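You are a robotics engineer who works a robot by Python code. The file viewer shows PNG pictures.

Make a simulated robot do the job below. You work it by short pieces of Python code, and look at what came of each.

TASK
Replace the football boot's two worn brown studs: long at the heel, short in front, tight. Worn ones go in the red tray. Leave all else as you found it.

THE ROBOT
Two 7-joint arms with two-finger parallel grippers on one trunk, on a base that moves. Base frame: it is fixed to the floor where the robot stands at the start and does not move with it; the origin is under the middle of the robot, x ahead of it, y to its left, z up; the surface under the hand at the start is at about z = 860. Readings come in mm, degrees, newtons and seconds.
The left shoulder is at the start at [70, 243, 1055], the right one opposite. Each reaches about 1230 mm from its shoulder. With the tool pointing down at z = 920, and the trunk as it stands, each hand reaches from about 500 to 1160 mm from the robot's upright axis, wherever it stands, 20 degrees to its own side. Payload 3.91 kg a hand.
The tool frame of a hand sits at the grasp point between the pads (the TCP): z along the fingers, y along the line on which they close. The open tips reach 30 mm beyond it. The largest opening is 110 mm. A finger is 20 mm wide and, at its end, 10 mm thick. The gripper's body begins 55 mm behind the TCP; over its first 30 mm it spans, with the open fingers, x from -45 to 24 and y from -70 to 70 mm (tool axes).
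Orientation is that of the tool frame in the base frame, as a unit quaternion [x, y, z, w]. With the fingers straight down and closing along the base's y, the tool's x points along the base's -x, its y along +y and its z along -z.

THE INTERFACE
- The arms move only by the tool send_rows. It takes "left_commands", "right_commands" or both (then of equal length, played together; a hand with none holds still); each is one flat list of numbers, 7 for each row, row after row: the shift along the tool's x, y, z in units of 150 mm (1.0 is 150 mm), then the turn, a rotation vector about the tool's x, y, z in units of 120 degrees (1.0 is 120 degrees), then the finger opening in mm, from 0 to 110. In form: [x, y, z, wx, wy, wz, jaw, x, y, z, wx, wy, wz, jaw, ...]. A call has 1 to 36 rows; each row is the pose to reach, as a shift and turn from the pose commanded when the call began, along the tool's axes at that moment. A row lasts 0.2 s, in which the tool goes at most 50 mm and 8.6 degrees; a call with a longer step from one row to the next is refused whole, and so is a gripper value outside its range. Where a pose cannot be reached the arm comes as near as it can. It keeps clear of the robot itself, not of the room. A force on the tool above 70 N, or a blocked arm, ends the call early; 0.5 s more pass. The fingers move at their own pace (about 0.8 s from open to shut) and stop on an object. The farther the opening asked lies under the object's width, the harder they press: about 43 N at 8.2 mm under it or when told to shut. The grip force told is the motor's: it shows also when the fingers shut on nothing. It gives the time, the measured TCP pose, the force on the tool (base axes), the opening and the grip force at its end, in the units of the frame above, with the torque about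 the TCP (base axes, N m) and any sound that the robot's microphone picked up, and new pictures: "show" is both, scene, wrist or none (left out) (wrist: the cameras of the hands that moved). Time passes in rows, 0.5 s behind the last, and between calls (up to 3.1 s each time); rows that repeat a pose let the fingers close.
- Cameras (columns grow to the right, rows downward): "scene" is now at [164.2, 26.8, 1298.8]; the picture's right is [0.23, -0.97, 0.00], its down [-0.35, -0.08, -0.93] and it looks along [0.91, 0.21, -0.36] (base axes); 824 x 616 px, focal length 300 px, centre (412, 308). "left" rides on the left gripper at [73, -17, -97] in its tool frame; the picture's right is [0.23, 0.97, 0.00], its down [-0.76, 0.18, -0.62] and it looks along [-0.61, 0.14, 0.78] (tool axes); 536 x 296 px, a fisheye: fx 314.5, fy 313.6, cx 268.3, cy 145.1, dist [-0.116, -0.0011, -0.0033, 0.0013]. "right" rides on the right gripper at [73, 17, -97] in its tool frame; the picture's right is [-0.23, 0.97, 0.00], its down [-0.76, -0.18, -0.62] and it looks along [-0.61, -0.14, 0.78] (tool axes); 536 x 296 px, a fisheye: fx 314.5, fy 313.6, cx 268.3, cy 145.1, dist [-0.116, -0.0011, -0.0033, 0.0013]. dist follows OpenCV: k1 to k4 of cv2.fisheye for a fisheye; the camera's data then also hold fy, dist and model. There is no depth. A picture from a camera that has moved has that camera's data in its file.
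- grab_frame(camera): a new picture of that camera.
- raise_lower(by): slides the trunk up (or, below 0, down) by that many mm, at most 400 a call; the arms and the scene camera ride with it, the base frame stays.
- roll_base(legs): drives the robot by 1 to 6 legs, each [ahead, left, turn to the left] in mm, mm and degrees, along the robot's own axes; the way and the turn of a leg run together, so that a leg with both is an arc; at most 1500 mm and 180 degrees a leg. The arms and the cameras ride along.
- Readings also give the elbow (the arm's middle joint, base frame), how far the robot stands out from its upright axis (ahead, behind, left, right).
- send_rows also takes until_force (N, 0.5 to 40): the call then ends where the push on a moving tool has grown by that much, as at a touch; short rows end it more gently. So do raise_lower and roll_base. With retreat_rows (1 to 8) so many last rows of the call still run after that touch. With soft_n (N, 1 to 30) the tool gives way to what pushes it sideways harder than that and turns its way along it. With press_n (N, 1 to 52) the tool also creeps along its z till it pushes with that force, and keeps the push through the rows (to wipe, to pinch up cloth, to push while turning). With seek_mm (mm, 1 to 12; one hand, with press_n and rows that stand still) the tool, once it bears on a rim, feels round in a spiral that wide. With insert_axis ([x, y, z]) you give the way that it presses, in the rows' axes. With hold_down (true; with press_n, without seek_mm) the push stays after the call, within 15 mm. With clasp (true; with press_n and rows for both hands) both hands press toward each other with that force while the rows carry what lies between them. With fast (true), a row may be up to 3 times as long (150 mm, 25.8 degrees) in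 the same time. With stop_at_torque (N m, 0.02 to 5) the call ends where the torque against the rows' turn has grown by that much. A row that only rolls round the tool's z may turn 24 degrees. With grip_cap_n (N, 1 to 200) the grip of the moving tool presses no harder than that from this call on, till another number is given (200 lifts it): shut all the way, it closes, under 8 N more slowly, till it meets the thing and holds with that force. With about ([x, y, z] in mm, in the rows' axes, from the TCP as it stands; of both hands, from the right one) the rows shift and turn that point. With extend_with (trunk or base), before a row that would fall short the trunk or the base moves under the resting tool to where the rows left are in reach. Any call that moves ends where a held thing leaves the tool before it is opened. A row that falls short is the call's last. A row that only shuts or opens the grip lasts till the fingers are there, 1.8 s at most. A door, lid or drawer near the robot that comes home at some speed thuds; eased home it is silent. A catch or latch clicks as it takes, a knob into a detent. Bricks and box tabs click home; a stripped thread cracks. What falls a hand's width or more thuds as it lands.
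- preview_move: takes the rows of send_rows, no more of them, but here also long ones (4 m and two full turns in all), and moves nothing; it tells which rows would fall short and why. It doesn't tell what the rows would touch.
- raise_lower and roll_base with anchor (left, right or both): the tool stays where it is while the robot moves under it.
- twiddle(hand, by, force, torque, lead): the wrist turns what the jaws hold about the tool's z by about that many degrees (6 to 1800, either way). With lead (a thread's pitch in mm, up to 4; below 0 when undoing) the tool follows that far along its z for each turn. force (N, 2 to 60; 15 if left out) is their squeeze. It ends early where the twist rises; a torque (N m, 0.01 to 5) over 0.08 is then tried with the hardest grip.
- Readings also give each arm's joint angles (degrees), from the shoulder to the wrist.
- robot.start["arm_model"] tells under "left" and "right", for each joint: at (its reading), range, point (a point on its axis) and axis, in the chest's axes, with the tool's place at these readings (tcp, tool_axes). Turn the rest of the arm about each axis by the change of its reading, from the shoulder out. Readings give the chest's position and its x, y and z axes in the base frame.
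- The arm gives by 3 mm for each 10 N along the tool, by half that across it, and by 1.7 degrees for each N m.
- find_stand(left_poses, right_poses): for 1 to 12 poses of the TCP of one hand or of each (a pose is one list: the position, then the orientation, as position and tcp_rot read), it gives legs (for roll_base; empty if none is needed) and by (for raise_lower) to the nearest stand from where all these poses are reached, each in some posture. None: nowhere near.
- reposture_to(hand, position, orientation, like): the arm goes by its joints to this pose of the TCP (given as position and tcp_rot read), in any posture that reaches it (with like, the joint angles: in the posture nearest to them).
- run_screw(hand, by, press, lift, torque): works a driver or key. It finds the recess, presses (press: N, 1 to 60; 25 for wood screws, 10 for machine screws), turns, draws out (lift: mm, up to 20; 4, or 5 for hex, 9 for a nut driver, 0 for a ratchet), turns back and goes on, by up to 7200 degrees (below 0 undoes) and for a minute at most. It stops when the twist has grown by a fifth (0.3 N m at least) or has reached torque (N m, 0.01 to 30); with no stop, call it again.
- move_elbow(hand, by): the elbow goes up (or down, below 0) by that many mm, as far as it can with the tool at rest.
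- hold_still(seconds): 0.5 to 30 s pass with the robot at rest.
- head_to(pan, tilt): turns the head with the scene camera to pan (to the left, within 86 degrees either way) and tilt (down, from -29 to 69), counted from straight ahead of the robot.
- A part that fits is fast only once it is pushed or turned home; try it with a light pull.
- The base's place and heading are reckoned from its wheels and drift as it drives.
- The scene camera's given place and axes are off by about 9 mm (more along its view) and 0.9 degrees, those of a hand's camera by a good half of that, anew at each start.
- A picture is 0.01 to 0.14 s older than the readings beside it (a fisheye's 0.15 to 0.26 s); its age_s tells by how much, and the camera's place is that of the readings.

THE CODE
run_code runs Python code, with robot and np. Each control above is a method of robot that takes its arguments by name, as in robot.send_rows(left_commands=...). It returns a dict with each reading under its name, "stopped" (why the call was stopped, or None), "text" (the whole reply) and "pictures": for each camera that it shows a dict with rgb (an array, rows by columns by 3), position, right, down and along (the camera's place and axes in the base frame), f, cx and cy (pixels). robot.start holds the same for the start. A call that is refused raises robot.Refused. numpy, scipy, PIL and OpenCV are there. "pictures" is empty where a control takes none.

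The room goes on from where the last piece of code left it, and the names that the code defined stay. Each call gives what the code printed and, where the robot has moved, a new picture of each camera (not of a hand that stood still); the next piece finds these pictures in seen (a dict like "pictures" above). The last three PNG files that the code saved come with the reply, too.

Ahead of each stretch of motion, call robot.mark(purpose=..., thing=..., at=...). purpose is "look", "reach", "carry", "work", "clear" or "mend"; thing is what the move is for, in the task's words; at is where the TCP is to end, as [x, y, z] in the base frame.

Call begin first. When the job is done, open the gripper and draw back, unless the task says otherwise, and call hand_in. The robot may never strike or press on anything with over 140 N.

Request:
begin()

```text
The code runs in /workdir/runs/start0.
time_s: 0.0
left_position: [699.8, 527.0, 1183.6]
left_tcp_rot: [0.0, 1.0, -0.001, 0.0]
left_contact_force: [0.0, 0.7, -0.3]
left_wrist_torque: [0.02, -0.01, 0.04]
left_opening: 110.0
left_grip_force: 0.0
left_joint angles: [114.3, 67.4, -85.2, 95.8, 102.7, -115.5, 31.7]
left_elbow: [291.2, 724.4, 1158.4]
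right_position: [729.2, -118.3, 1180.3]
right_tcp_rot: [0.0, 1.0, -0.001, 0.0]
right_contact_force: [-0.2, 0.8, 0.2]
right_wrist_torque: [-0.02, -0.02, 0.0]
right_opening: 110.1
right_grip_force: 0.2
right_joint angles: [102.0, 35.4, -70.4, 98.9, -75.5, 113.9, -111.7]
right_elbow: [517.9, -528.5, 1164.1]
trunk travel left (down, up): [-500.0, 440.0]
robot x, y, heading: [1.7, 2.1, 0.0]
stands out: [790.0, 270.0, 813.0, 617.0]
chest position: [8.7, 3.2, 1053.7]
chest axes: [[1.0, 0.0, -0.0092], [0.0, 1.0, -0.0024], [0.0092, 0.0024, 1.0]]
head pan, tilt: [13.1, 20.6]
at 0 s; pictures: scene, right, left
```

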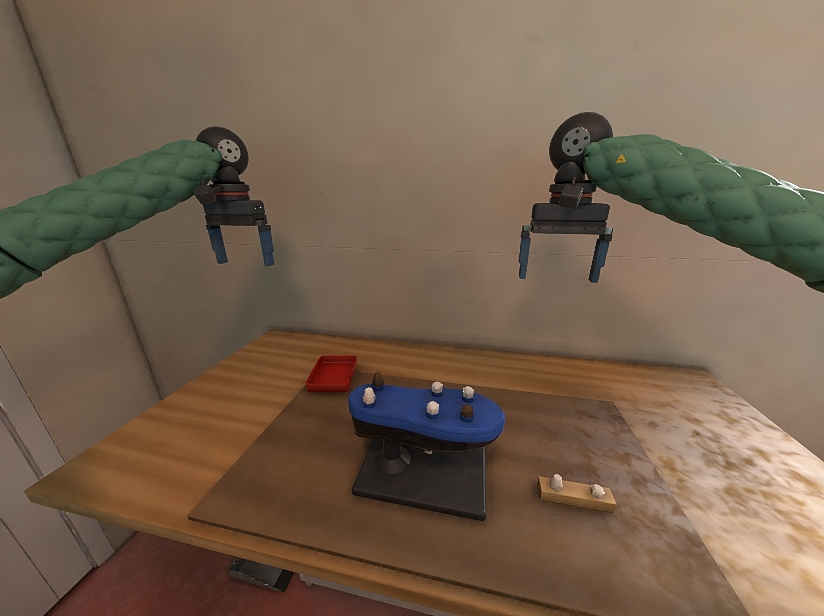

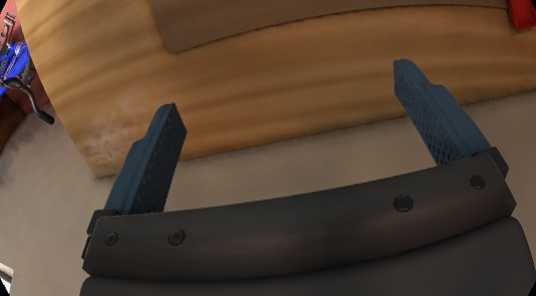

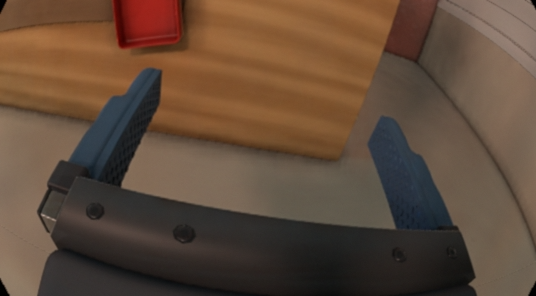

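```python
from PIL import Image
import cv2
s=robot.start
print(s.keys())
p=s['pictures']['scene']
print({k:v for k,v in p.items() if k!='rgb'})
for c in ['left','right']:
    print({k:v for k,v in s['pictures'][c].items() if k!='rgb'})
def crop(img,x0,y0,x1,y1,k,name):
    im=Image.fromarray(np.asarray(img).astype(np.uint8)).crop((x0,y0,x1,y1)).resize(((x1-x0)*k,(y1-y0)*k),Image.BICUBIC)
    im.save(name)
crop(p['rgb'],290,340,530,530,5,'a.png')
crop(p['rgb'],520,450,640,530,8,'b.png')
print(s['arm_model'])
```

```text
dict_keys(['stopped', 'text', 'time_s', 'left_position', 'left_tcp_rot', 'left_contact_force', 'left_wrist_torque', 'left_opening', 'left_grip_force', 'left_joint angles', 'left_elbow', 'right_position', 'right_tcp_rot', 'right_contact_force', 'right_wrist_torque', 'right_opening', 'right_grip_force', 'right_joint angles', 'right_elbow', 'trunk travel left (down, up)', 'robot x, y, heading', 'stands out', 'chest position', 'chest axes', 'head pan, tilt', 'pictures', 'arm_model'])
{'position': array([ 164.2,   26.8, 1298.8]), 'right': array([ 2.262e-01, -9.741e-01,  2.000e-04]), 'down': array([-0.3521, -0.082 , -0.9324]), 'along': array([ 0.9082,  0.2108, -0.3615]), 'f': 299.7, 'cx': 412.0, 'cy': 308.0, 'age_s': 0.106}
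{'position': array([ 627.7,  511.4, 1281.7]), 'right': array([-0.227 ,  0.9739, -0.0016]), 'down': array([0.7623, 0.1786, 0.6221]), 'along': array([ 0.6061,  0.14  , -0.7829]), 'f': 314.5, 'cx': 268.3, 'cy': 145.1, 'fy': 313.6, 'dist': array([-0.116 , -0.0011, -0.0033,  0.0013]), 'model': 'fisheye', 'age_s': 0.243}
{'position': array([ 657.6,  -99.6, 1276.1]), 'right': array([ 0.2274,  0.9738, -0.0024]), 'down': array([ 0.7621, -0.1764,  0.6229]), 'along': array([ 0.6062, -0.1434, -0.7823]), 'f': 314.5, 'cx': 268.3, 'cy': 145.1, 'fy': 313.6, 'dist': array([-0.116 , -0.0011, -0.0033,  0.0013]), 'model': 'fisheye', 'age_s': 0.206}
{'left': {'at': [114.28, 67.43, -85.19, 95.83, 102.69, -115.52, 31.68], 'range': [[-66.0, 170.0], [-23.0, 147.0], [-147.0, 147.0], [2.0, 144.0], [-164.0, 164.0], [-115.0, 115.0], [-172.0, 172.0]], 'point': [[60.3, 153.4, 1.7], [60.3, 240.0, 1.9], [116.8, 389.8, 28.4], [278.4, 724.9, 107.3], [415.8, 681.6, 185.7], [674.0, 520.3, 335.8], [675.0, 520.5, 280.8]], 'axis': [[0.0, -1.0, -0.0024], [-0.4195, -0.0022, 0.9077], [-0.3484, -0.923, -0.1632], [0.4883, -0.0301, -0.8722], [-0.7606, 0.4754, -0.4422], [-0.5247, -0.8512, -0.0126], [-0.0174, -0.004, 0.9998]], 'slides': [False, False, False, False, False, False, False], 'tcp': [677.3, 521.0, 145.8], 'tool_axes': [[-0.9998, -0.0005, -0.0174], [-0.0005, 1.0, 0.004], [0.0174, 0.004, -0.9998]]}, 'right': {'at': [102.01, 35.35, -70.44, 98.85, -75.5, 113.95, -111.75], 'range': [[-66.0, 170.0], [-23.0, 147.0], [-147.0, 147.0], [2.0, 144.0], [-164.0, 164.0], [-115.0, 115.0], [-172.0, 172.0]], 'point': [[60.3, -158.4, 0.9], [60.3, -245.0, 0.7], [189.5, -338.9, 29.2], [507.9, -529.6, 112.3], [592.7, -411.1, 187.5], [705.3, -123.4, 328.3], [706.2, -123.3, 273.3]], 'axis': [[0.0, -1.0, -0.0024], [0.2171, 0.0023,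 -0.9762], [0.7962, -0.579, 0.1757], [-0.3936, -0.2751, 0.8771], [0.3316, 0.8475, 0.4146], [-0.9286, 0.3707, -0.015], [0.0175, 0.0033, -0.9998]], 'slides': [False, False, False, False, False, False, False], 'tcp': [708.6, -122.8, 138.3], 'tool_axes': [[-0.9998, 0.0002, -0.0175], [0.0001, 1.0, 0.0033], [0.0175, 0.0033, -0.9998]]}}
at 0 s; pictures: a.png, b.png
```

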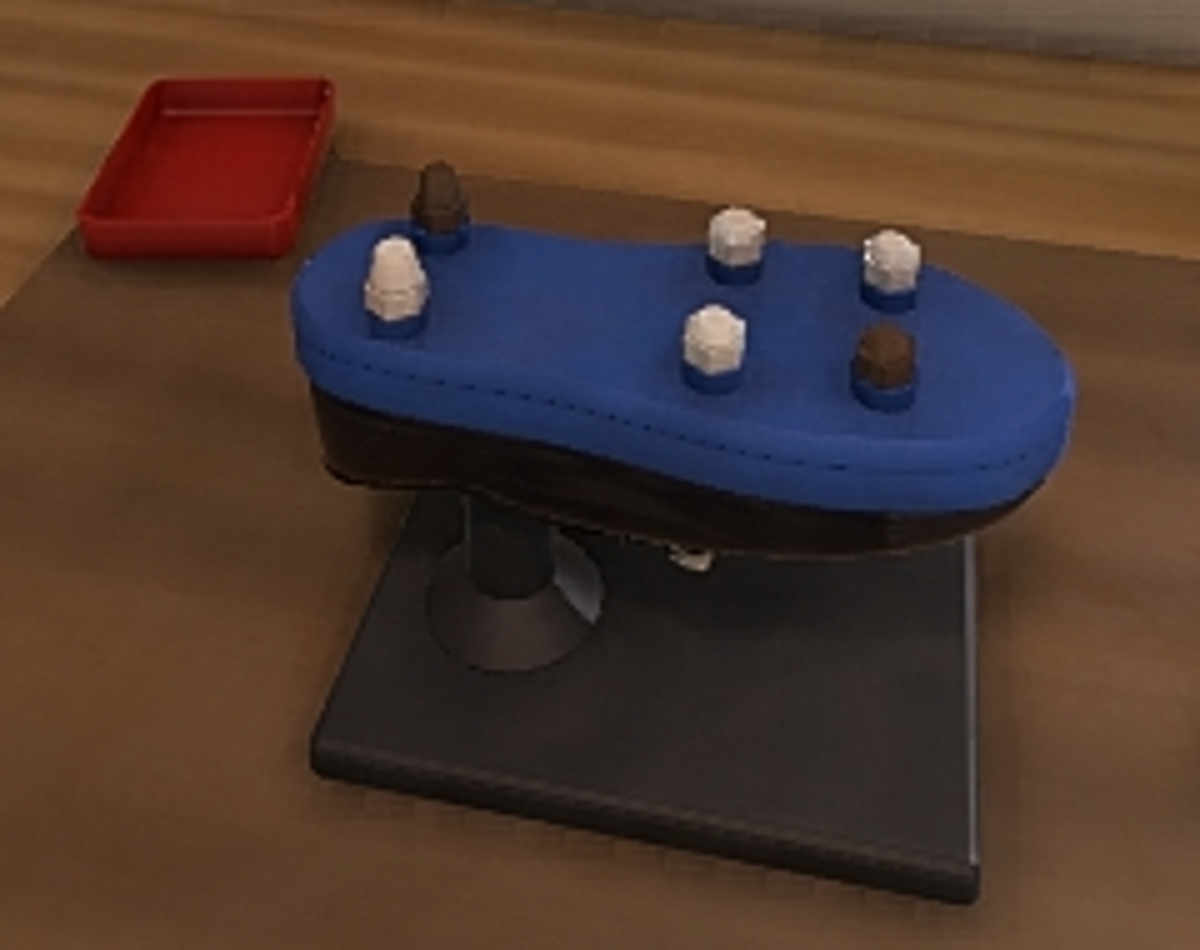

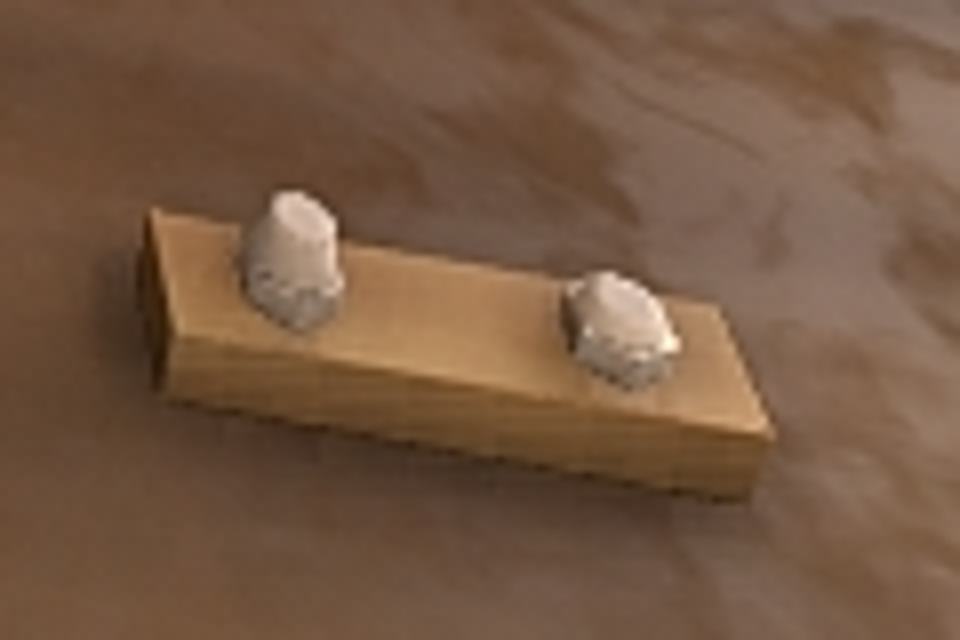

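```python
from scipy.spatial.transform import Rotation as Rot
def ray(p,u,v):
    if p.get('model')=='fisheye':
        K=np.array([[p['f'],0,p['cx']],[0,p['fy'],p['cy']],[0,0,1.]])
        x,y=cv2.fisheye.undistortPoints(np.array([[[u,v]]],float),K,np.array(p['dist'],float))[0,0]
    else:
        x,y=(u-p['cx'])/p['f'],(v-p['cy'])/p['f']
    d=np.array(p['along'])+x*np.array(p['right'])+y*np.array(p['down'])
    return np.array(p['position'],float),d/np.linalg.norm(d)
def onz(p,u,v,z):
    o,d=ray(p,u,v); return o+d*(z-o[2])/d[2]
def proj(p,P):
    q=np.array(P,float)-p['position']; c=np.array([q@p['right'],q@p['down'],q@p['along']])
    if p.get('model')=='fisheye':
        r=np.hypot(c[0],c[1]); th=np.arctan2(r,c[2]); k=p['dist']
        td=th*(1+k[0]*th**2+k[1]*th**4+k[2]*th**6+k[3]*th**8)
        return np.array([p['cx']+p['f']*td*c[0]/max(r,1e-9),p['cy']+p['fy']*td*c[1]/max(r,1e-9)])
    return np.array([p['cx']+p['f']*c[0]/c[2],p['cy']+p['f']*c[1]/c[2]])
def tri(obs):
    A=np.zeros((3,3));b=np.zeros(3);rs=[]
    for p,u,v in obs:
        o,d=ray(p,u,v);M=np.eye(3)-np.outer(d,d);A+=M;b+=M@o;rs.append((o,M))
    X=np.linalg.solve(A,b)
    return X,[round(float(np.linalg.norm(M@(X-o))),1) for o,M in rs]
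np.set_printoptions(precision=1,suppress=True)
S0=p
A=lambda x,y:(290+x/5,340+y/5)
B=lambda x,y:(520+x/8,450+y/8)
for n,uv,z in [('stand FL',A(312,772),862),('stand FR',A(975,903),862),('post base',A(515,600),875),('tray FL',A(88,258),862),('tray FR',A(293,256),862),('tray BL',A(155,80),880),('tray BR',A(335,80),880),('tray FL top',A(80,215),880),('tray FRtop',A(300,215),880),
  ('rack FL',B(165,400),862),('rack FR',B(750,500),862),('long',B(293,285),880),('short',B(622,340),880),('table FL',(25,492),860),('table BL',(270,329),860),('table BR',(705,367),860)]:
    print(n,onz(p,*uv,z))
for z in [960,980,1000,1020]:
    print(z,[onz(p,*A(*q),z) for q in [(440,215),(397,295),(737,250),(714,355),(890,272),(885,365)]])
for c in ['left','right']:
    crop(s['pictures'][c]['rgb'],0,0,536,296,2,c+'.png')
print(onz(s['pictures']['left'],120,47,880),onz(s['pictures']['left'],181,41,880))
print(onz(s['pictures']['right'],515,30,880))
```

```text
stand FL [463.1 190.8 862. ]
stand FR [468.9  -9.3 862. ]
post base [527.5 144.1 875. ]
tray FL [678.  397.3 862. ]
tray FR [701.1 304.3 862. ]
tray BL [806.2 431.3 880. ]
tray BR [828.5 335.4 880. ]
tray FL top [685.2 403.3 880. ]
tray FRtop [708.6 302.6 880. ]
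rack FL [519.4 -91.6 862. ]
rack FR [ 523.3 -192.5  862. ]
long [ 534.7 -114.3  880. ]
short [ 536.6 -171.7  880. ]
table FL [352.1 693.  860. ]
table BL [962.1 711.9 860. ]
table BR [1017.9 -583.4  860. ]
960 [array([616.7, 198.1, 960. ]), array([568.4, 197.3, 960. ]), array([620.8,  84.9, 960. ]), array([563.1,  83.9, 960. ]), array([620.6,  29.6, 960. ]), array([571.1,  28.4, 960. ])]
980 [array([590., 188., 980.]), array([544.6, 187.2, 980. ]), array([593.9,  81.5, 980. ]), array([539.5,  80.6, 980. ]), array([593.6,  29.4, 980. ]), array([547. ,  28.3, 980. ])]
1000 [array([ 563.2,  177.9, 1000. ]), array([ 520.7,  177.1, 1000. ]), array([ 566.9,   78.1, 1000. ]), array([ 516. ,   77.2, 1000. ]), array([ 566.7,   29.2, 1000. ]), array([ 523. ,   28.2, 1000. ])]
1020 [array([ 536.5,  167.8, 1020. ]), array([ 496.8,  167.1, 1020. ]), array([ 540. ,   74.6, 1020. ]), array([ 492.5,   73.8, 1020. ]), array([ 539.7,   29.1, 1020. ]), array([ 499. ,   28.1, 1020. ])]
[806.6 325.2 880. ] [786.1 423.3 880. ]
[803.3 329.2 880. ]
at 0 s; pictures: left.png, right.png
```

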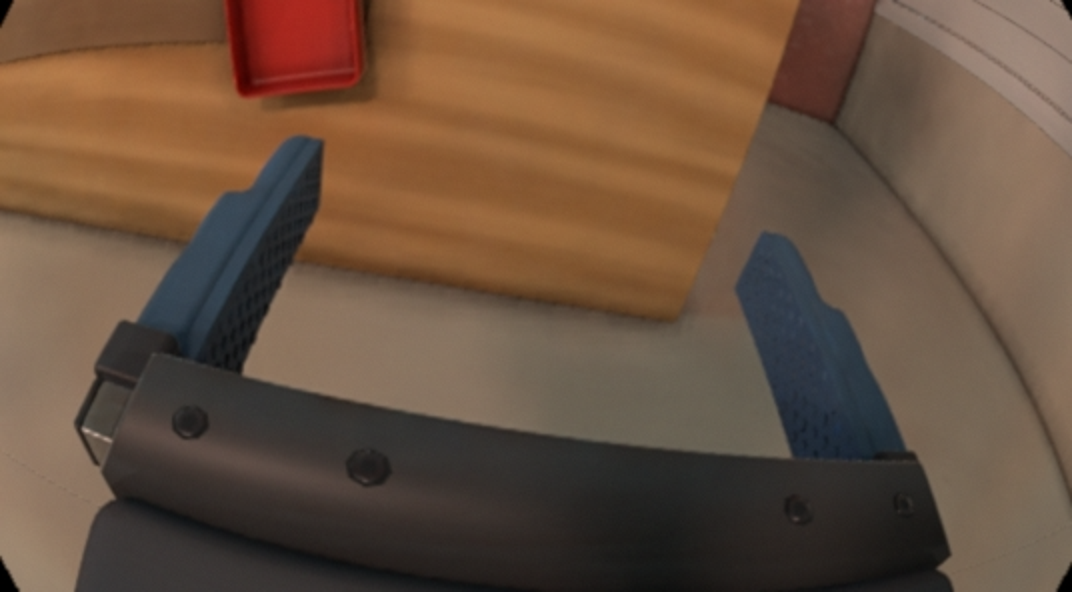

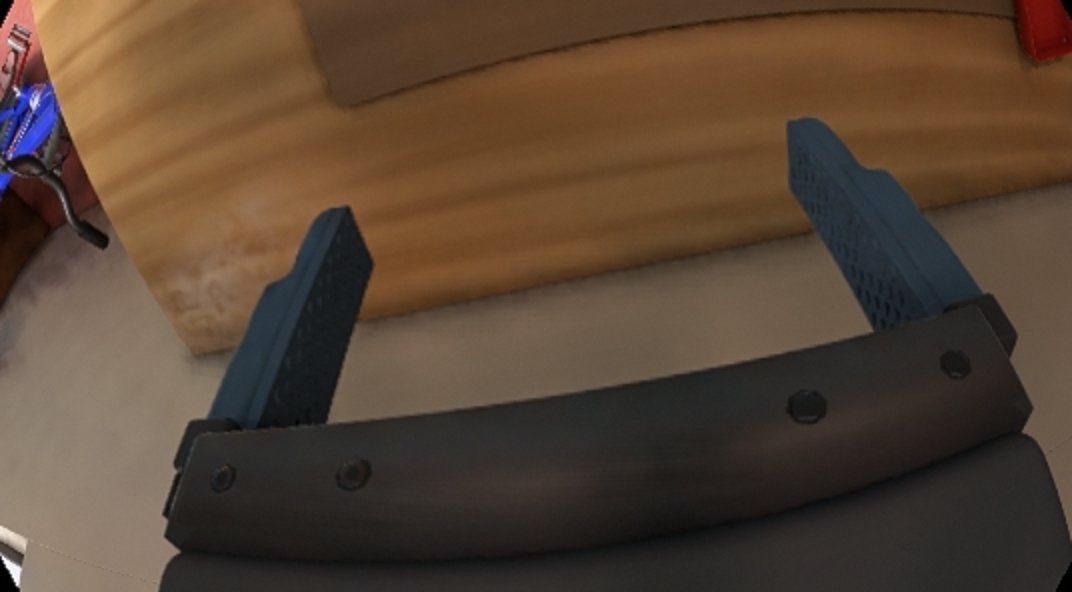

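```python
last=dict(s)
def upd(r):
    global last
    for k,v in r.items():
        if k!='pictures': last[k]=v
    return r
def pose(h): return np.array(last[h+'_position'],float),Rot.from_quat(last[h+'_tcp_rot'])
R0=Rot.from_quat([0,1,0,0])
def Ryaw(a): return Rot.from_euler('z',a,degrees=True)*R0
def row(h,P,R,j):
    p0,r0=pose(h)
    return list(r0.inv().apply(np.array(P,float)-p0)/150)+list((r0.inv()*R).as_rotvec(degrees=True)/120)+[float(j)]
for n,P in [('heel',(556,175,1028)),('front',(516,28,1028)),('long',(535,-114,903)),('short',(537,-172,903)),('tray',(750,365,915))]:
    for yaw in [0,45]:
        r=robot.preview_move(right_commands=row('right',P,Ryaw(yaw),40))
        print(n,yaw,r['text'])
print(robot.find_stand(right_poses=[list(P)+[0,1,0,0] for P in [(556,175,1028),(516,28,1028),(535,-114,903),(537,-172,903),(750,365,915),(516,28,1100)]]))
```

```text
heel 0 every row is in reach
heel 45 every row is in reach
front 0 every row is in reach
front 45 every row is in reach
long 0 every row is in reach
long 45 every row is in reach
short 0 every row is in reach
short 45 every row is in reach
tray 0 every row is in reach
tray 45 every row is in reach
{'stopped': None, 'text': 'legs: [[75.0, 75.0, 0.0]]\nby: 0.0', 'legs': [[75.0, 75.0, 0.0]], 'by': 0.0, 'pictures': {}}
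at 0 s; pictures: scene
```

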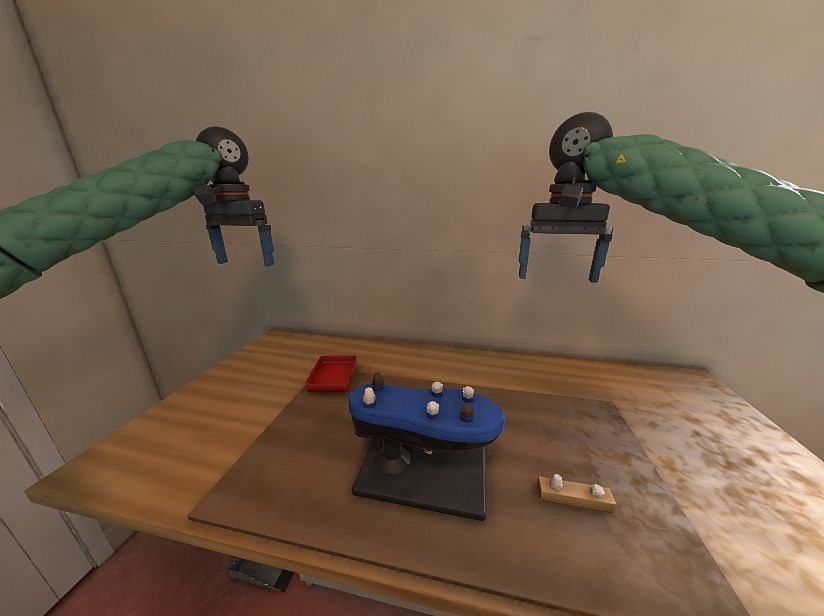

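```python
from scipy.interpolate import CubicSpline, PchipInterpolator
def rows_path(h,pts,R=None,jaw=None,vmax=42,wmax=7.5,hold=0,jaw0=None,nmin=2):
    p0,r0=pose(h)
    if R is None: R=r0
    P=np.array([p0]+[np.array(q,float) for q in pts])
    seg=np.linalg.norm(np.diff(P,axis=0),axis=1)+1e-6
    t=np.r_[0,np.cumsum(seg)]/seg.sum()
    f=PchipInterpolator(t,P) 
    dense=f(np.linspace(0,1,400)); L=np.r_[0,np.cumsum(np.linalg.norm(np.diff(dense,axis=0),axis=1)+1e-9)]
    rv=(r0.inv()*R).as_rotvec(degrees=True)
    for n in range(nmin,37):
        u=np.linspace(0,1,n+1)
        e=0.5*u+0.5*(0.5-0.5*np.cos(np.pi*u))
        if np.max(np.diff(e))*L[-1]<=vmax and np.max(np.diff(e))*np.linalg.norm(rv)<=wmax: break
    out=[]
    j0=jaw if jaw0 is None else jaw0
    for a in e[1:]:
        q=np.array([np.interp(a*L[-1],L,dense[:,i]) for i in range(3)])
        out+=list(r0.inv().apply(q-p0)/150)+list(rv*a/120)+[float(j0+(jaw-j0)*a)]
    out+=out[-7:]*hold
    return [float(x) for x in out]
def brief(r,h='right'):
    P,R=pose(h)
    e=(R*R0.inv()).as_euler('xyz',degrees=True)
    print('t',r.get('time_s'),'stop:',r['stopped'],'P',P,'rpy',e,'F',last[h+'_contact_force'],'T',last[h+'_wrist_torque'],'open',last[h+'_opening'],'grip',last[h+'_grip_force'],'q',last[h+'_joint angles'])
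def go(h,pts,R,jaw,kw={},**k):
    r=upd(robot.send_rows(**{h+'_commands':rows_path(h,pts,R,jaw,**k)},**kw)); brief(r,h); return r
shots={}
def snap(name,cam='right',k=2):
    r=robot.grab_frame(camera=cam)
    p=r['pictures'][cam] if 'pictures' in r and r['pictures'] else r
    shots[name]=p
    H,W=p['rgb'].shape[:2]
    if k: crop(p['rgb'],0,0,W,H,k,name+'.png')
    return p
robot.mark(purpose='reach',thing='worn brown heel stud',at=[556,175,1030])
r=go('right',[(535,80,1130)],R0,40,jaw0=110)
print(r['text'])
snap('w1',k=3);
```

```text
t 3.0 stop: None P [ 534.3   80.1 1130.1] rpy [0.  0.1 0. ] F [-0.5, -0.1, 0.4] T [-0.01, -0.03, 0.01] open 40.0 grip 0.0 q [113.7, 23.2, -82.4, 115.8, -63.4, 94.8, -84.6]
time_s: 3.0
left_position: [699.4, 527.1, 1183.5]
left_tcp_rot: [0.0, 1.0, -0.002, 0.0]
left_contact_force: [-0.1, -1.0, 0.3]
left_wrist_torque: [0.0, 0.02, 0.01]
left_opening: 110.0
left_grip_force: 0.1
left_joint angles: [114.3, 67.3, -85.2, 95.8, 102.8, -115.6, 31.8]
left_elbow: [289.7, 728.4, 1155.9]
right_position: [534.3, 80.1, 1130.1]
right_tcp_rot: [0.0, 1.0, 0.0, -0.001]
right_contact_force: [-0.5, -0.1, 0.4]
right_wrist_torque: [-0.01, -0.03, 0.01]
right_opening: 40.0
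right_grip_force: 0.0
right_joint angles: [113.7, 23.2, -82.4, 115.8, -63.4, 94.8, -84.6]
right_elbow: [538.4, -422.9, 1263.2]
right joints allow a turn about the tool's z of: [310.0, -90.0]
trunk travel left (down, up): [-500.0, 440.0]
robot x, y, heading: [1.7, 2.1, 0.0]
stands out: [766.0, 270.0, 813.0, 494.0]
chest position: [9.1, 5.1, 1053.8]
chest axes: [[1.0, 0.0001, -0.0086], [-0.0001, 1.0, -0.0034], [0.0086, 0.0034, 1.0]]
head pan, tilt: [13.1, 20.6]
at 3 s; pictures: scene, right, w1.png
```

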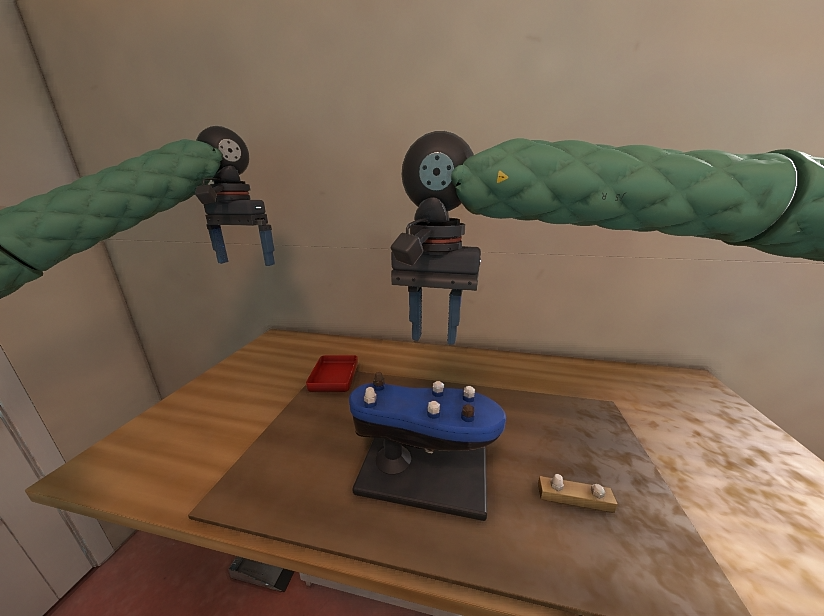

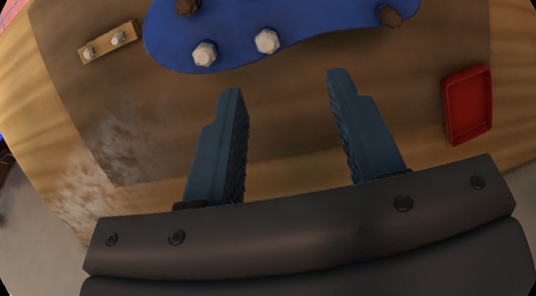

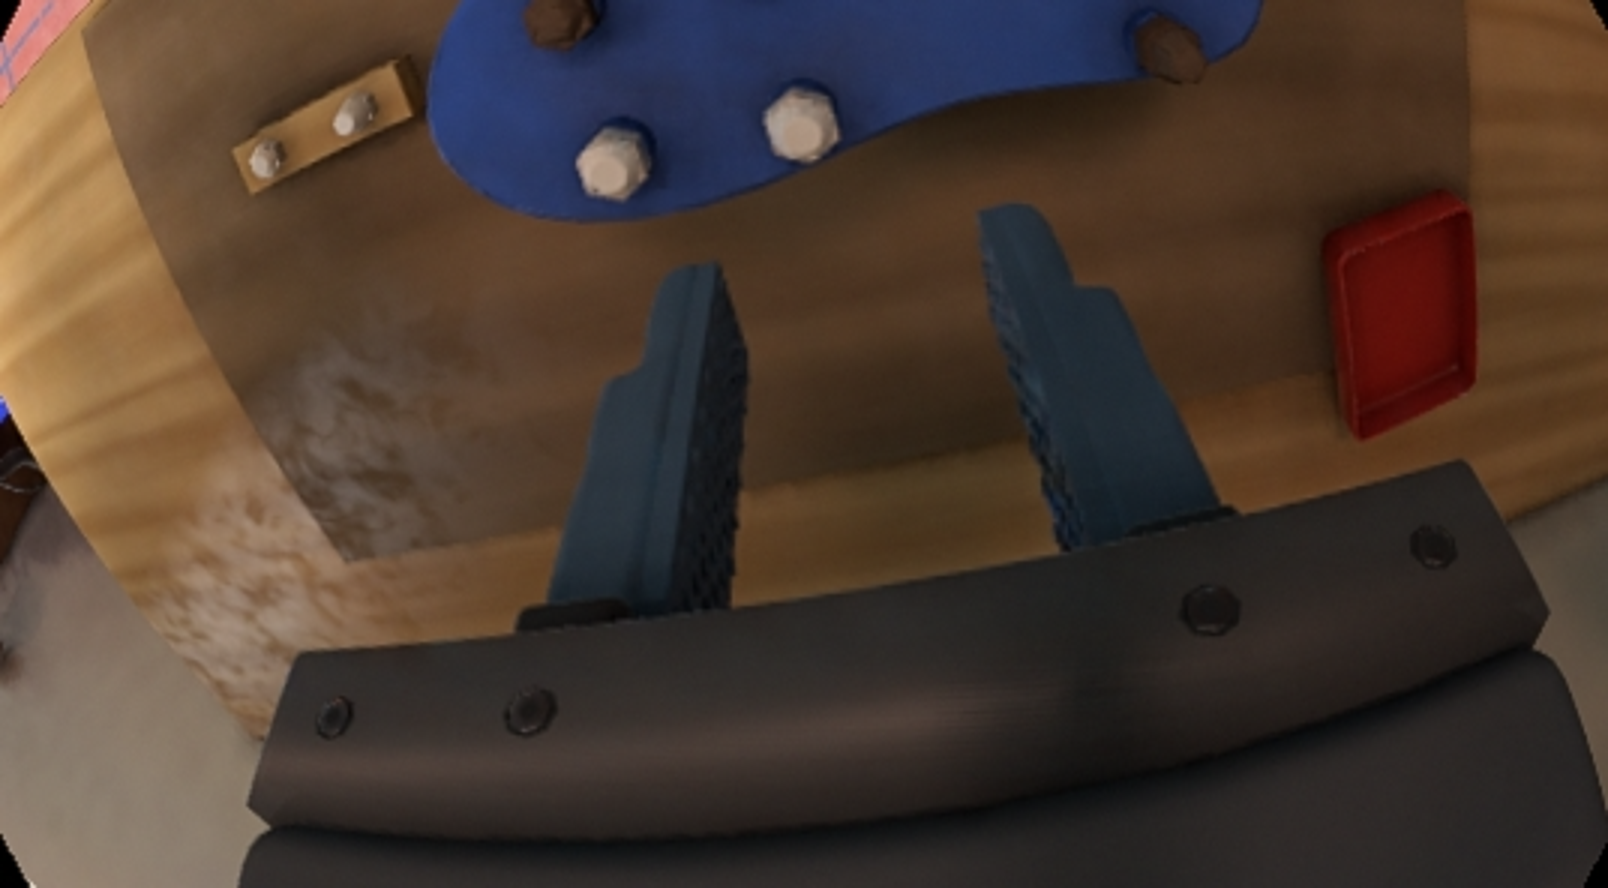

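```python
W1=shots['w1']; S1=snap('s1','scene',0)
print({k:v for k,v in S1.items() if k!='rgb'})
print({k:v for k,v in W1.items() if k!='rgb'})
T3=lambda x,y:((x+.5)/3-.5,(y+.5)/3-.5)
A=lambda x,y:(290+(x+.5)/5-.5,340+(y+.5)/5-.5)
B=lambda x,y:(520+(x+.5)/8-.5,450+(y+.5)/8-.5)
for n,a,w in [('heel top',A(439,168),(1187,66)),('w mid far top',A(737,220),(800,134)),('w toe far top',A(890,242),(607,176)),('front top',A(886,337),(552,26)),('long top',B(298,212),(345,123)),('short top',B(615,298),(262,163)),
   ('tray FL',A(80,215),(1462,196)),('tray FR',A(300,215),(1327,240)),('tray BL',A(155,80),(1474,385)),('tray BR',A(335,80),(1358,437))]:
    print(n,tri([(S0,*a),(W1,*T3(*w))]))
P,R=pose('right')
for t in [(10,20,30),(-10,20,30),(10,-20,30),(-10,-20,30),(10,30,30),(10,-30,30)]:
    print(t,(proj(W1,P+R.apply(t))+.5)*3)
crop(W1['rgb'],200,50,400,210,6,'a.png')
crop(S1['rgb'],340,270,520,440,6,'b.png')
for t in [(10,20,30),(-10,20,30),(10,-20,30),(-10,-20,30),(10,30,30),(10,-30,30)]:
    print(t,(proj(S1,P+R.apply(t))+.5-[340,270])*6)
```

```text
{'position': array([ 163.4,   28.3, 1298.1]), 'right': array([ 0.2, -1. ,  0. ]), 'down': array([-0.4, -0.1, -0.9]), 'along': array([ 0.9,  0.2, -0.4]), 'f': 299.7, 'cx': 412.0, 'cy': 308.0, 'age_s': 0.098}
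{'position': array([ 461.2,   97.5, 1227.4]), 'right': array([0.2, 1. , 0. ]), 'down': array([ 0.8, -0.2,  0.6]), 'along': array([ 0.6, -0.1, -0.8]), 'f': 314.5, 'cx': 268.3, 'cy': 145.1, 'fy': 313.6, 'dist': array([-0.1, -0. , -0. ,  0. ]), 'model': 'fisheye', 'age_s': 0.198}
heel top (array([ 521.2,  163.7, 1049. ]), [1.5, 1.5])
w mid far top (array([ 528.4,   77.6, 1038.3]), [3.6, 3.6])
w toe far top (array([ 528. ,   33.6, 1037.3]), [3.8, 3.8])
front top (array([ 489.8,   32.3, 1035.3]), [3.6, 3.6])
long top (array([512.7, -99.7, 918.8]), [5.0, 5.0])
short top (array([ 513.6, -152.9,  911.2]), [5.0, 5.0])
tray FL (array([629.5, 362.2, 924.4]), [2.1, 2.1])
tray FR (array([636.2, 267.5, 936.9]), [0.8, 0.8])
tray BL (array([745.5, 394. , 920.6]), [0.0, 0.0])
tray BR (array([752.4, 302.4, 929.7]), [1.5, 1.5])
(10, 20, 30) [917.6 227. ]
(-10, 20, 30) [938.5 335.4]
(10, -20, 30) [663.1 280. ]
(-10, -20, 30) [699.6 381.5]
(10, 30, 30) [982.1 215.6]
(10, -30, 30) [604.1 294.2]
(10, 20, 30) [484.6 455.9]
(-10, 20, 30) [501.4 417.3]
(10, -20, 30) [658.2 475.2]
(-10, -20, 30) [667.9 435.1]
(10, 30, 30) [442.3 451.1]
(10, -30, 30) [702.8 480.2]
at 3 s; pictures: a.png, b.png
```

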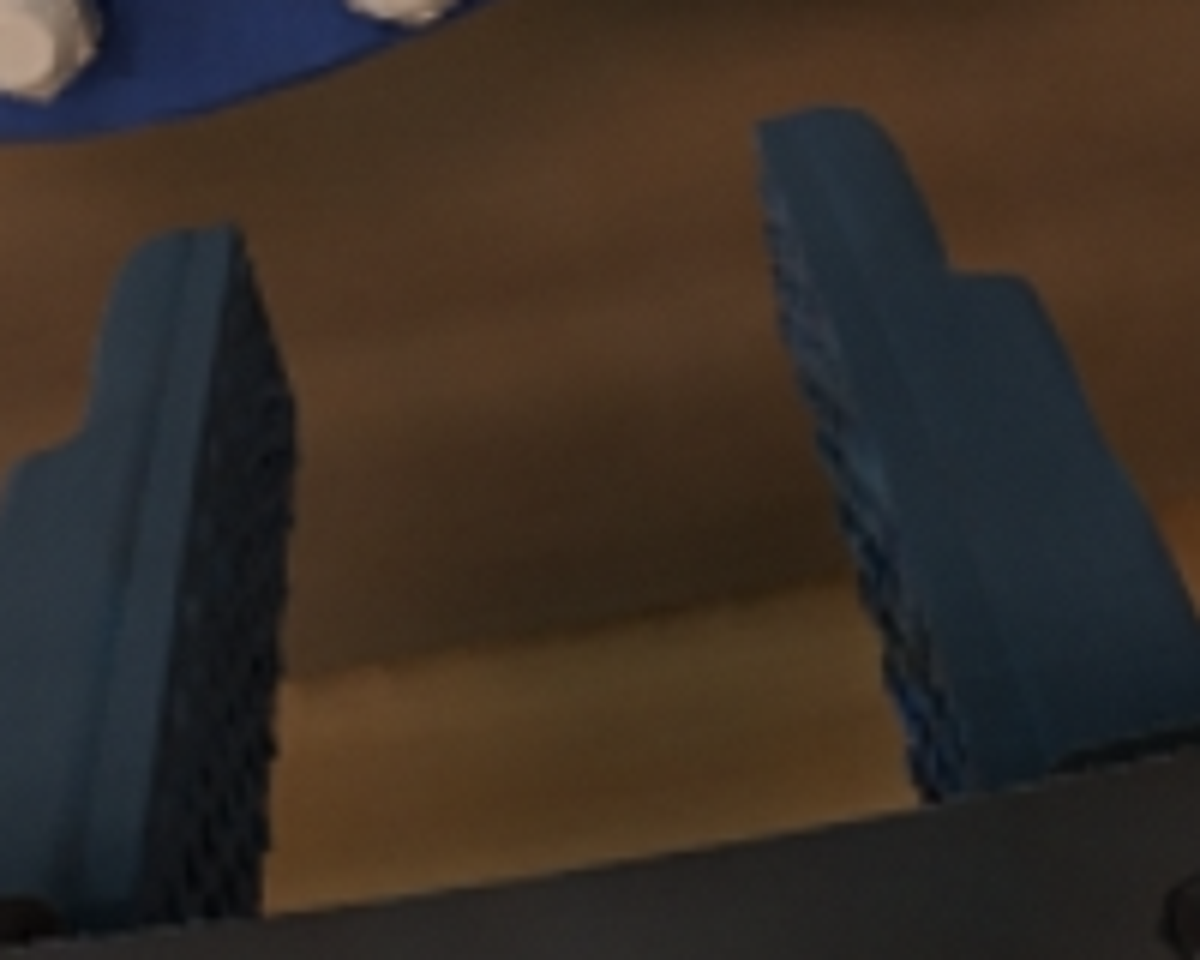

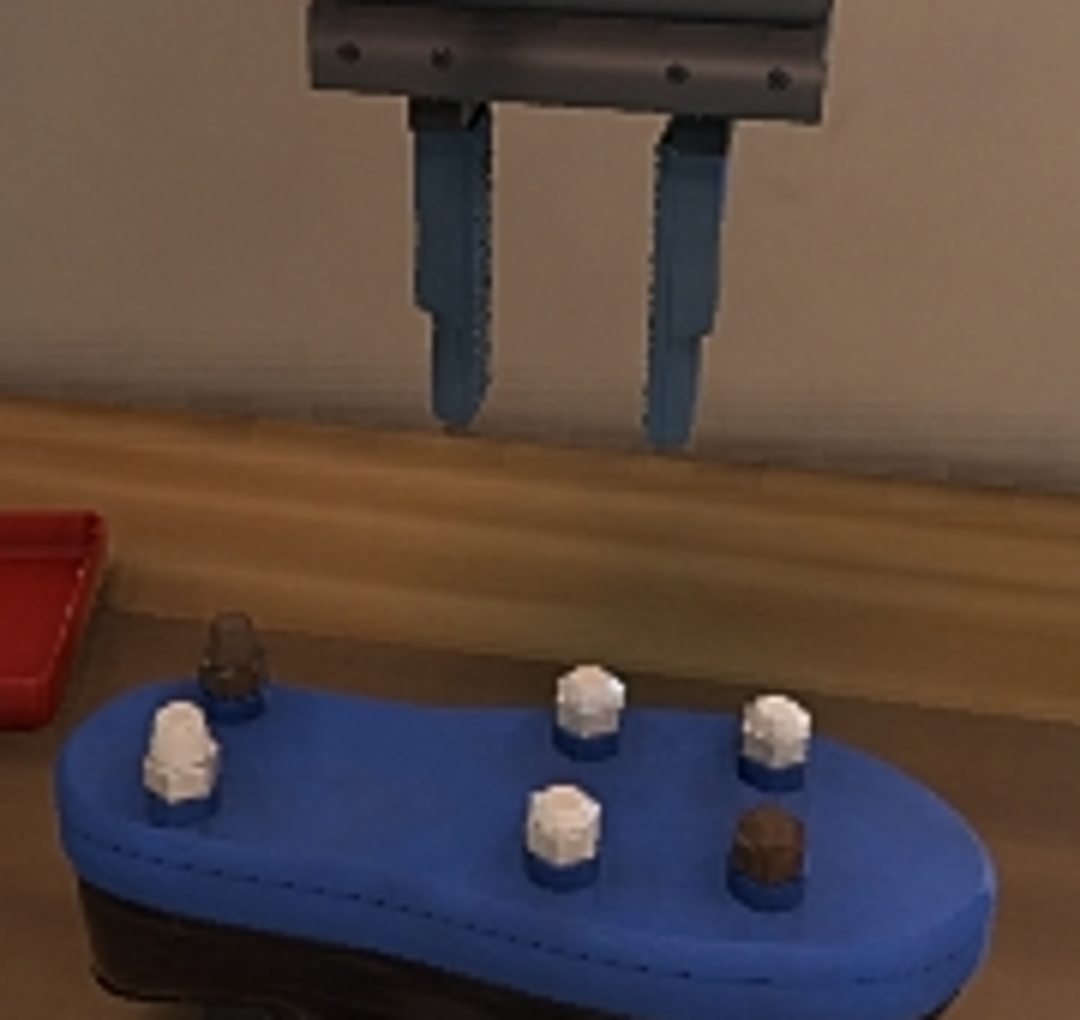

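```python
W0=s['pictures']['right']
def tile(items,name,k=10,half=20,cols=4,gain=1.0):
    ims=[]
    for p,(u,v) in items:
        u0,v0=int(round(u))-half,int(round(v))-half
        im=Image.fromarray(np.clip(np.asarray(p['rgb'])*float(gain),0,255).astype(np.uint8)).crop((u0,v0,u0+2*half,v0+2*half)).resize((2*half*k,2*half*k),Image.BICUBIC)
        ims.append(im); print('tile origin',u0,v0)
    n=len(ims);rows=(n+cols-1)//cols;s_=2*half*k
    out=Image.new('RGB',(s_*min(cols,n),s_*rows))
    for i,im in enumerate(ims): out.paste(im,((i%cols)*s_,(i//cols)*s_))
    out.save(name)
tile([(W0,(175,118)),(W0,(400,76)),(W1,(240,102)),(W1,(335,85)),(S0,(523,272)),(S0,(594,276)),(S0,(222,258)),(S0,(269,260))],'a.png',gain=1.6)
```

```text
tile origin 155 98
tile origin 380 56
tile origin 220 82
tile origin 315 65
tile origin 503 252
tile origin 574 256
tile origin 202 238
tile origin 249 240
at 3 s; pictures: a.png
```

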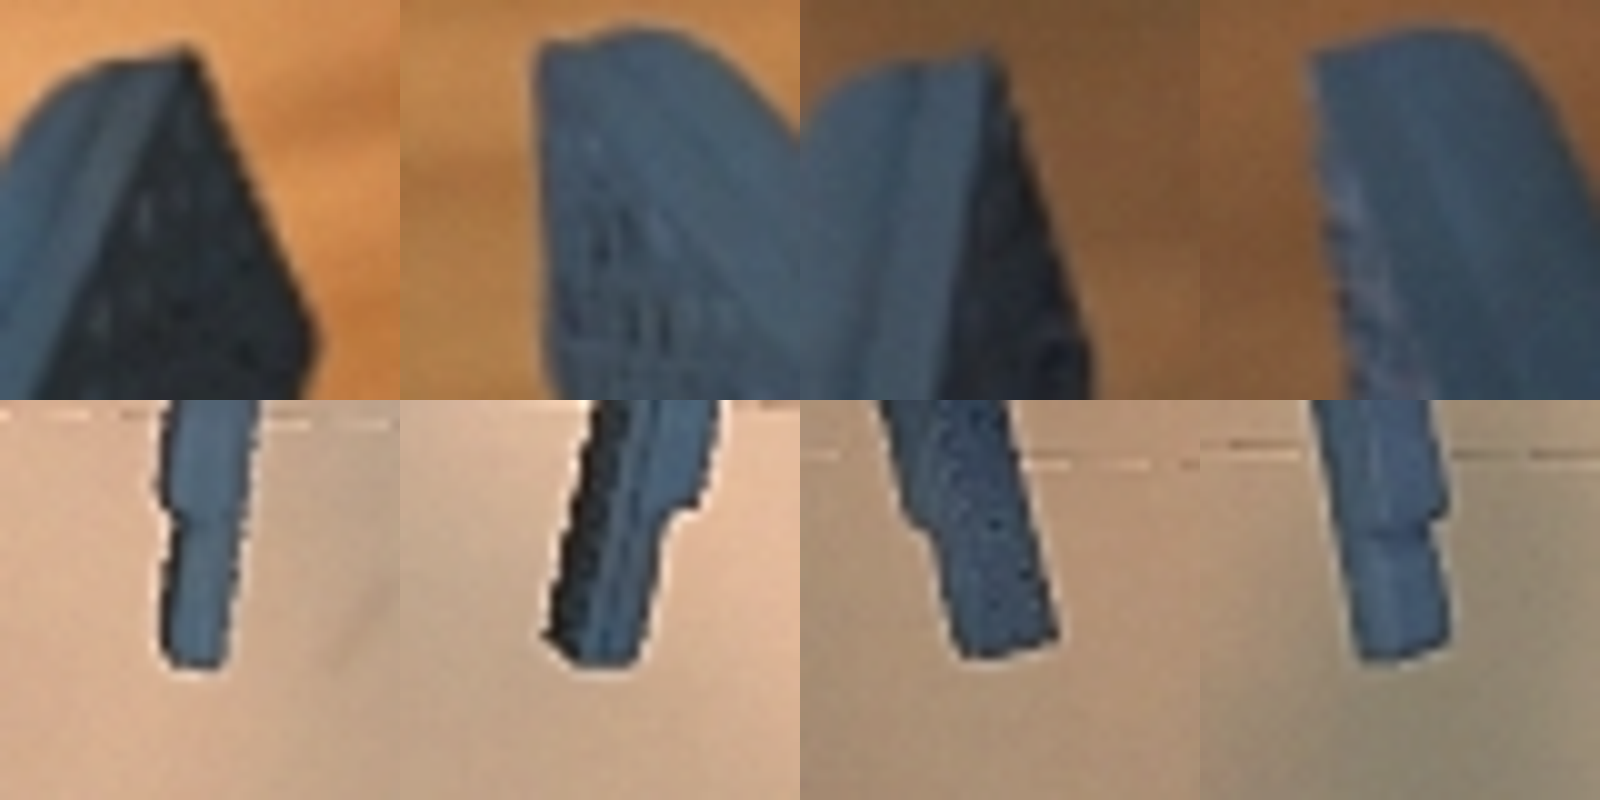

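```python
from scipy.optimize import least_squares
def corr(p,x):
    M=np.array([p['right'],p['down'],p['along']],float).T
    U,_,Vt=np.linalg.svd(M); M=U@Vt
    M2=M@Rot.from_rotvec(np.radians(x[3:6])).as_matrix()
    q=dict(p); q['position']=np.array(p['position'])+M@x[:3]; q['right'],q['down'],q['along']=M2.T
    return q
def toolpt(r,h,t): return np.array(r[h+'_position'])+Rot.from_quat(r[h+'_tcp_rot']).apply(t)
r1=dict(last)
known=[(W0,toolpt(s,'right',(10,-55,30)),(173.5,102.0)),(W0,toolpt(s,'right',(-10,-55,30)),(186.7,132.0)),
 (W0,toolpt(s,'right',(10,55,30)),(393.0,59.7)),(W0,toolpt(s,'right',(-10,55,30)),(394.3,91.5)),
 (W1,toolpt(r1,'right',(10,-20,30)),(239.0,86.3)),(W1,toolpt(r1,'right',(-10,-20,30)),(249.0,116.5)),(W1,toolpt(r1,'right',(10,20,30)),(325.0,70.0)),
 (S0,toolpt(s,'right',(10,55,30)),(525.0,278.3)),(S0,toolpt(s,'right',(10,-55,30)),(591.5,282.3)),
 (S0,toolpt(s,'left',(-10,55,30)),(227.5,261.5)),(S0,toolpt(s,'left',(10,-55,30)),(264.5,265.7)),
 (S1,toolpt(r1,'right',(10,20,30)),(417.9,340.9)),(S1,toolpt(r1,'right',(10,-20,30)),(447.6,343.7))]
obs={}
for n,a,w in [('heel top',A(439,168),(1187,66)),('mid far top',A(737,220),(800,134)),('toe far top',A(890,242),(607,176)),('front top',A(886,337),(552,26)),('long top',B(298,212),(345,123)),('short top',B(615,298),(262,163)),
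   ('tray FL',A(80,215),(1462,196)),('tray FR',A(300,215),(1327,240)),('tray BL',A(155,80),(1474,385)),('tray BR',A(335,80),(1358,437))]:
    obs[n]=[(S0,a),(W1,T3(*w))]
obs['mat BR']=[(S0,(612,402)),(W1,T3(345,562)),(W0,(172.5,52.5))]
obs['mat FR']=[(W1,T3(85,35))]
del obs['mat FR']
obs['table BR']=[(S0,(705,367)),(W0,(97,177))]
obs['tray BR'].append((W0,(518,31)))
def isw(p): return p.get('model')=='fisheye'
def BA(verbose=True):
    global XW,XS,PT
    names=list(obs)
    x0=np.r_[np.zeros(12),np.concatenate([tri([(p,*uv) for p,uv in obs[n]])[0] for n in names])]
    def res(x):
        xw,xs=x[:6],x[6:12]; cache={}
        def C(p):
            if id(p) not in cache: cache[id(p)]=corr(p,xw if isw(p) else xs)
            return cache[id(p)]
        out=[xw[:3]/4,xw[3:]/0.5,xs[:3]/7,xs[3:]/0.7]
        for p,P,uv in known: out.append((proj(C(p),P)-uv)/0.7)
        for i,n in enumerate(names):
            sg=2.0 if n.startswith(('tray','mat','table')) else 0.6
            for p,uv in obs[n]: out.append((proj(C(p),x[12+3*i:15+3*i])-uv)/sg)
        return np.concatenate(out)
    o=least_squares(res,x0,loss='soft_l1'); x=o.x
    XW,XS=x[:6],x[6:12]; PT={n:x[12+3*i:15+3*i] for i,n in enumerate(names)}
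    if verbose:
        print('wrist',np.round(XW,2).tolist(),'scene',np.round(XS,2).tolist())
        print('known',[np.round(proj(cc(p),P)-uv,1).tolist() for p,P,uv in known])
        for n in names: print(n,PT[n],[np.round(proj(cc(p),PT[n])-uv,1).tolist() for p,uv in obs[n]])
def cc(p): return corr(p,XW if isw(p) else XS)
BA()
```

```text
wrist [-9.4, 2.35, -3.2, -0.49, -0.06, -0.01] scene [4.87, 4.73, -16.06, 0.0, -0.21, 0.07]
known [[-1.0, -0.7], [-0.2, 0.2], [-0.6, -1.2], [-0.4, 2.1], [2.5, -0.2], [3.2, 3.2], [-0.3, -0.1], [0.8, 0.2], [-0.1, -0.2], [0.2, -0.2], [-0.9, -0.1], [-0.2, -0.1], [-2.1, 0.1]]
heel top [ 526.5  162.6 1035.4] [[0.5, 0.1], [0.2, -0.0]]
mid far top [ 532.2   69.9 1027.1] [[-0.0, 0.0], [-0.0, 0.0]]
toe far top [ 530.6   23.3 1028.2] [[0.3, -0.1], [0.1, -0.1]]
front top [ 489.8   21.9 1026.3] [[0.2, -0.1], [0.1, -0.1]]
long top [ 514.  -115.5  906. ] [[-0.2, 0.1], [-0.1, 0.1]]
short top [ 514.8 -170.6  899. ] [[-0.0, 0.0], [-0.0, 0.0]]
tray FL [646.7 379.4 898.4] [[1.2, 1.0], [1.5, 0.1]]
tray FR [655.9 277.6 910.3] [[0.6, 0.3], [0.4, -0.0]]
tray BL [782.2 421.6 887.6] [[0.1, 0.1], [0.2, 0.0]]
tray BR [804.5 328.7 885.7] [[-0.4, 0.6], [-0.1, 0.7], [0.0, -0.3]]
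mat BR [ 777.4 -285.2  868.3] [[-0.4, -0.7], [1.6, -0.7], [-1.7, -0.1]]
table BR [ 981.9 -572.   870.4] [[-0.2, 0.2], [-0.3, 0.1]]
at 3 s; pictures: none, as the robot has not moved
```

```python
r=go('right',[(526,163,1092)],R0,40)
r2=dict(last)
W2=snap('w2',k=3)
S2=snap('s2','scene',0)
crop(S2['rgb'],330,310,450,430,8,'b.png')
for n in PT: print(n,(proj(cc(W2),PT[n])+.5)*3)
```

```text
t 4.1 stop: None P [ 524.7  162.8 1092.3] rpy [-0.1  0.1 -0.1] F [-0.1, -0.4, -0.5] T [-0.01, -0.03, 0.0] open 40.0 grip 0.0 q [112.1, 14.3, -84.5, 112.5, -66.6, 91.4, -80.3]
heel top [862.1 228.4]
mid far top [453.  333.6]
toe far top [301.4 375.2]
front top [232.7 237.8]
long top [185.3 250.1]
short top [129.9 280.8]
tray FL [1389.8  266.3]
tray FR [1201.9  332.6]
tray BL [1405.8  465.1]
tray BR [1261.6  528.4]
mat BR [261.4 624.9]
table BR [205.7 771.9]
at 4 s; pictures: scene, right, w2.png, b.png
```

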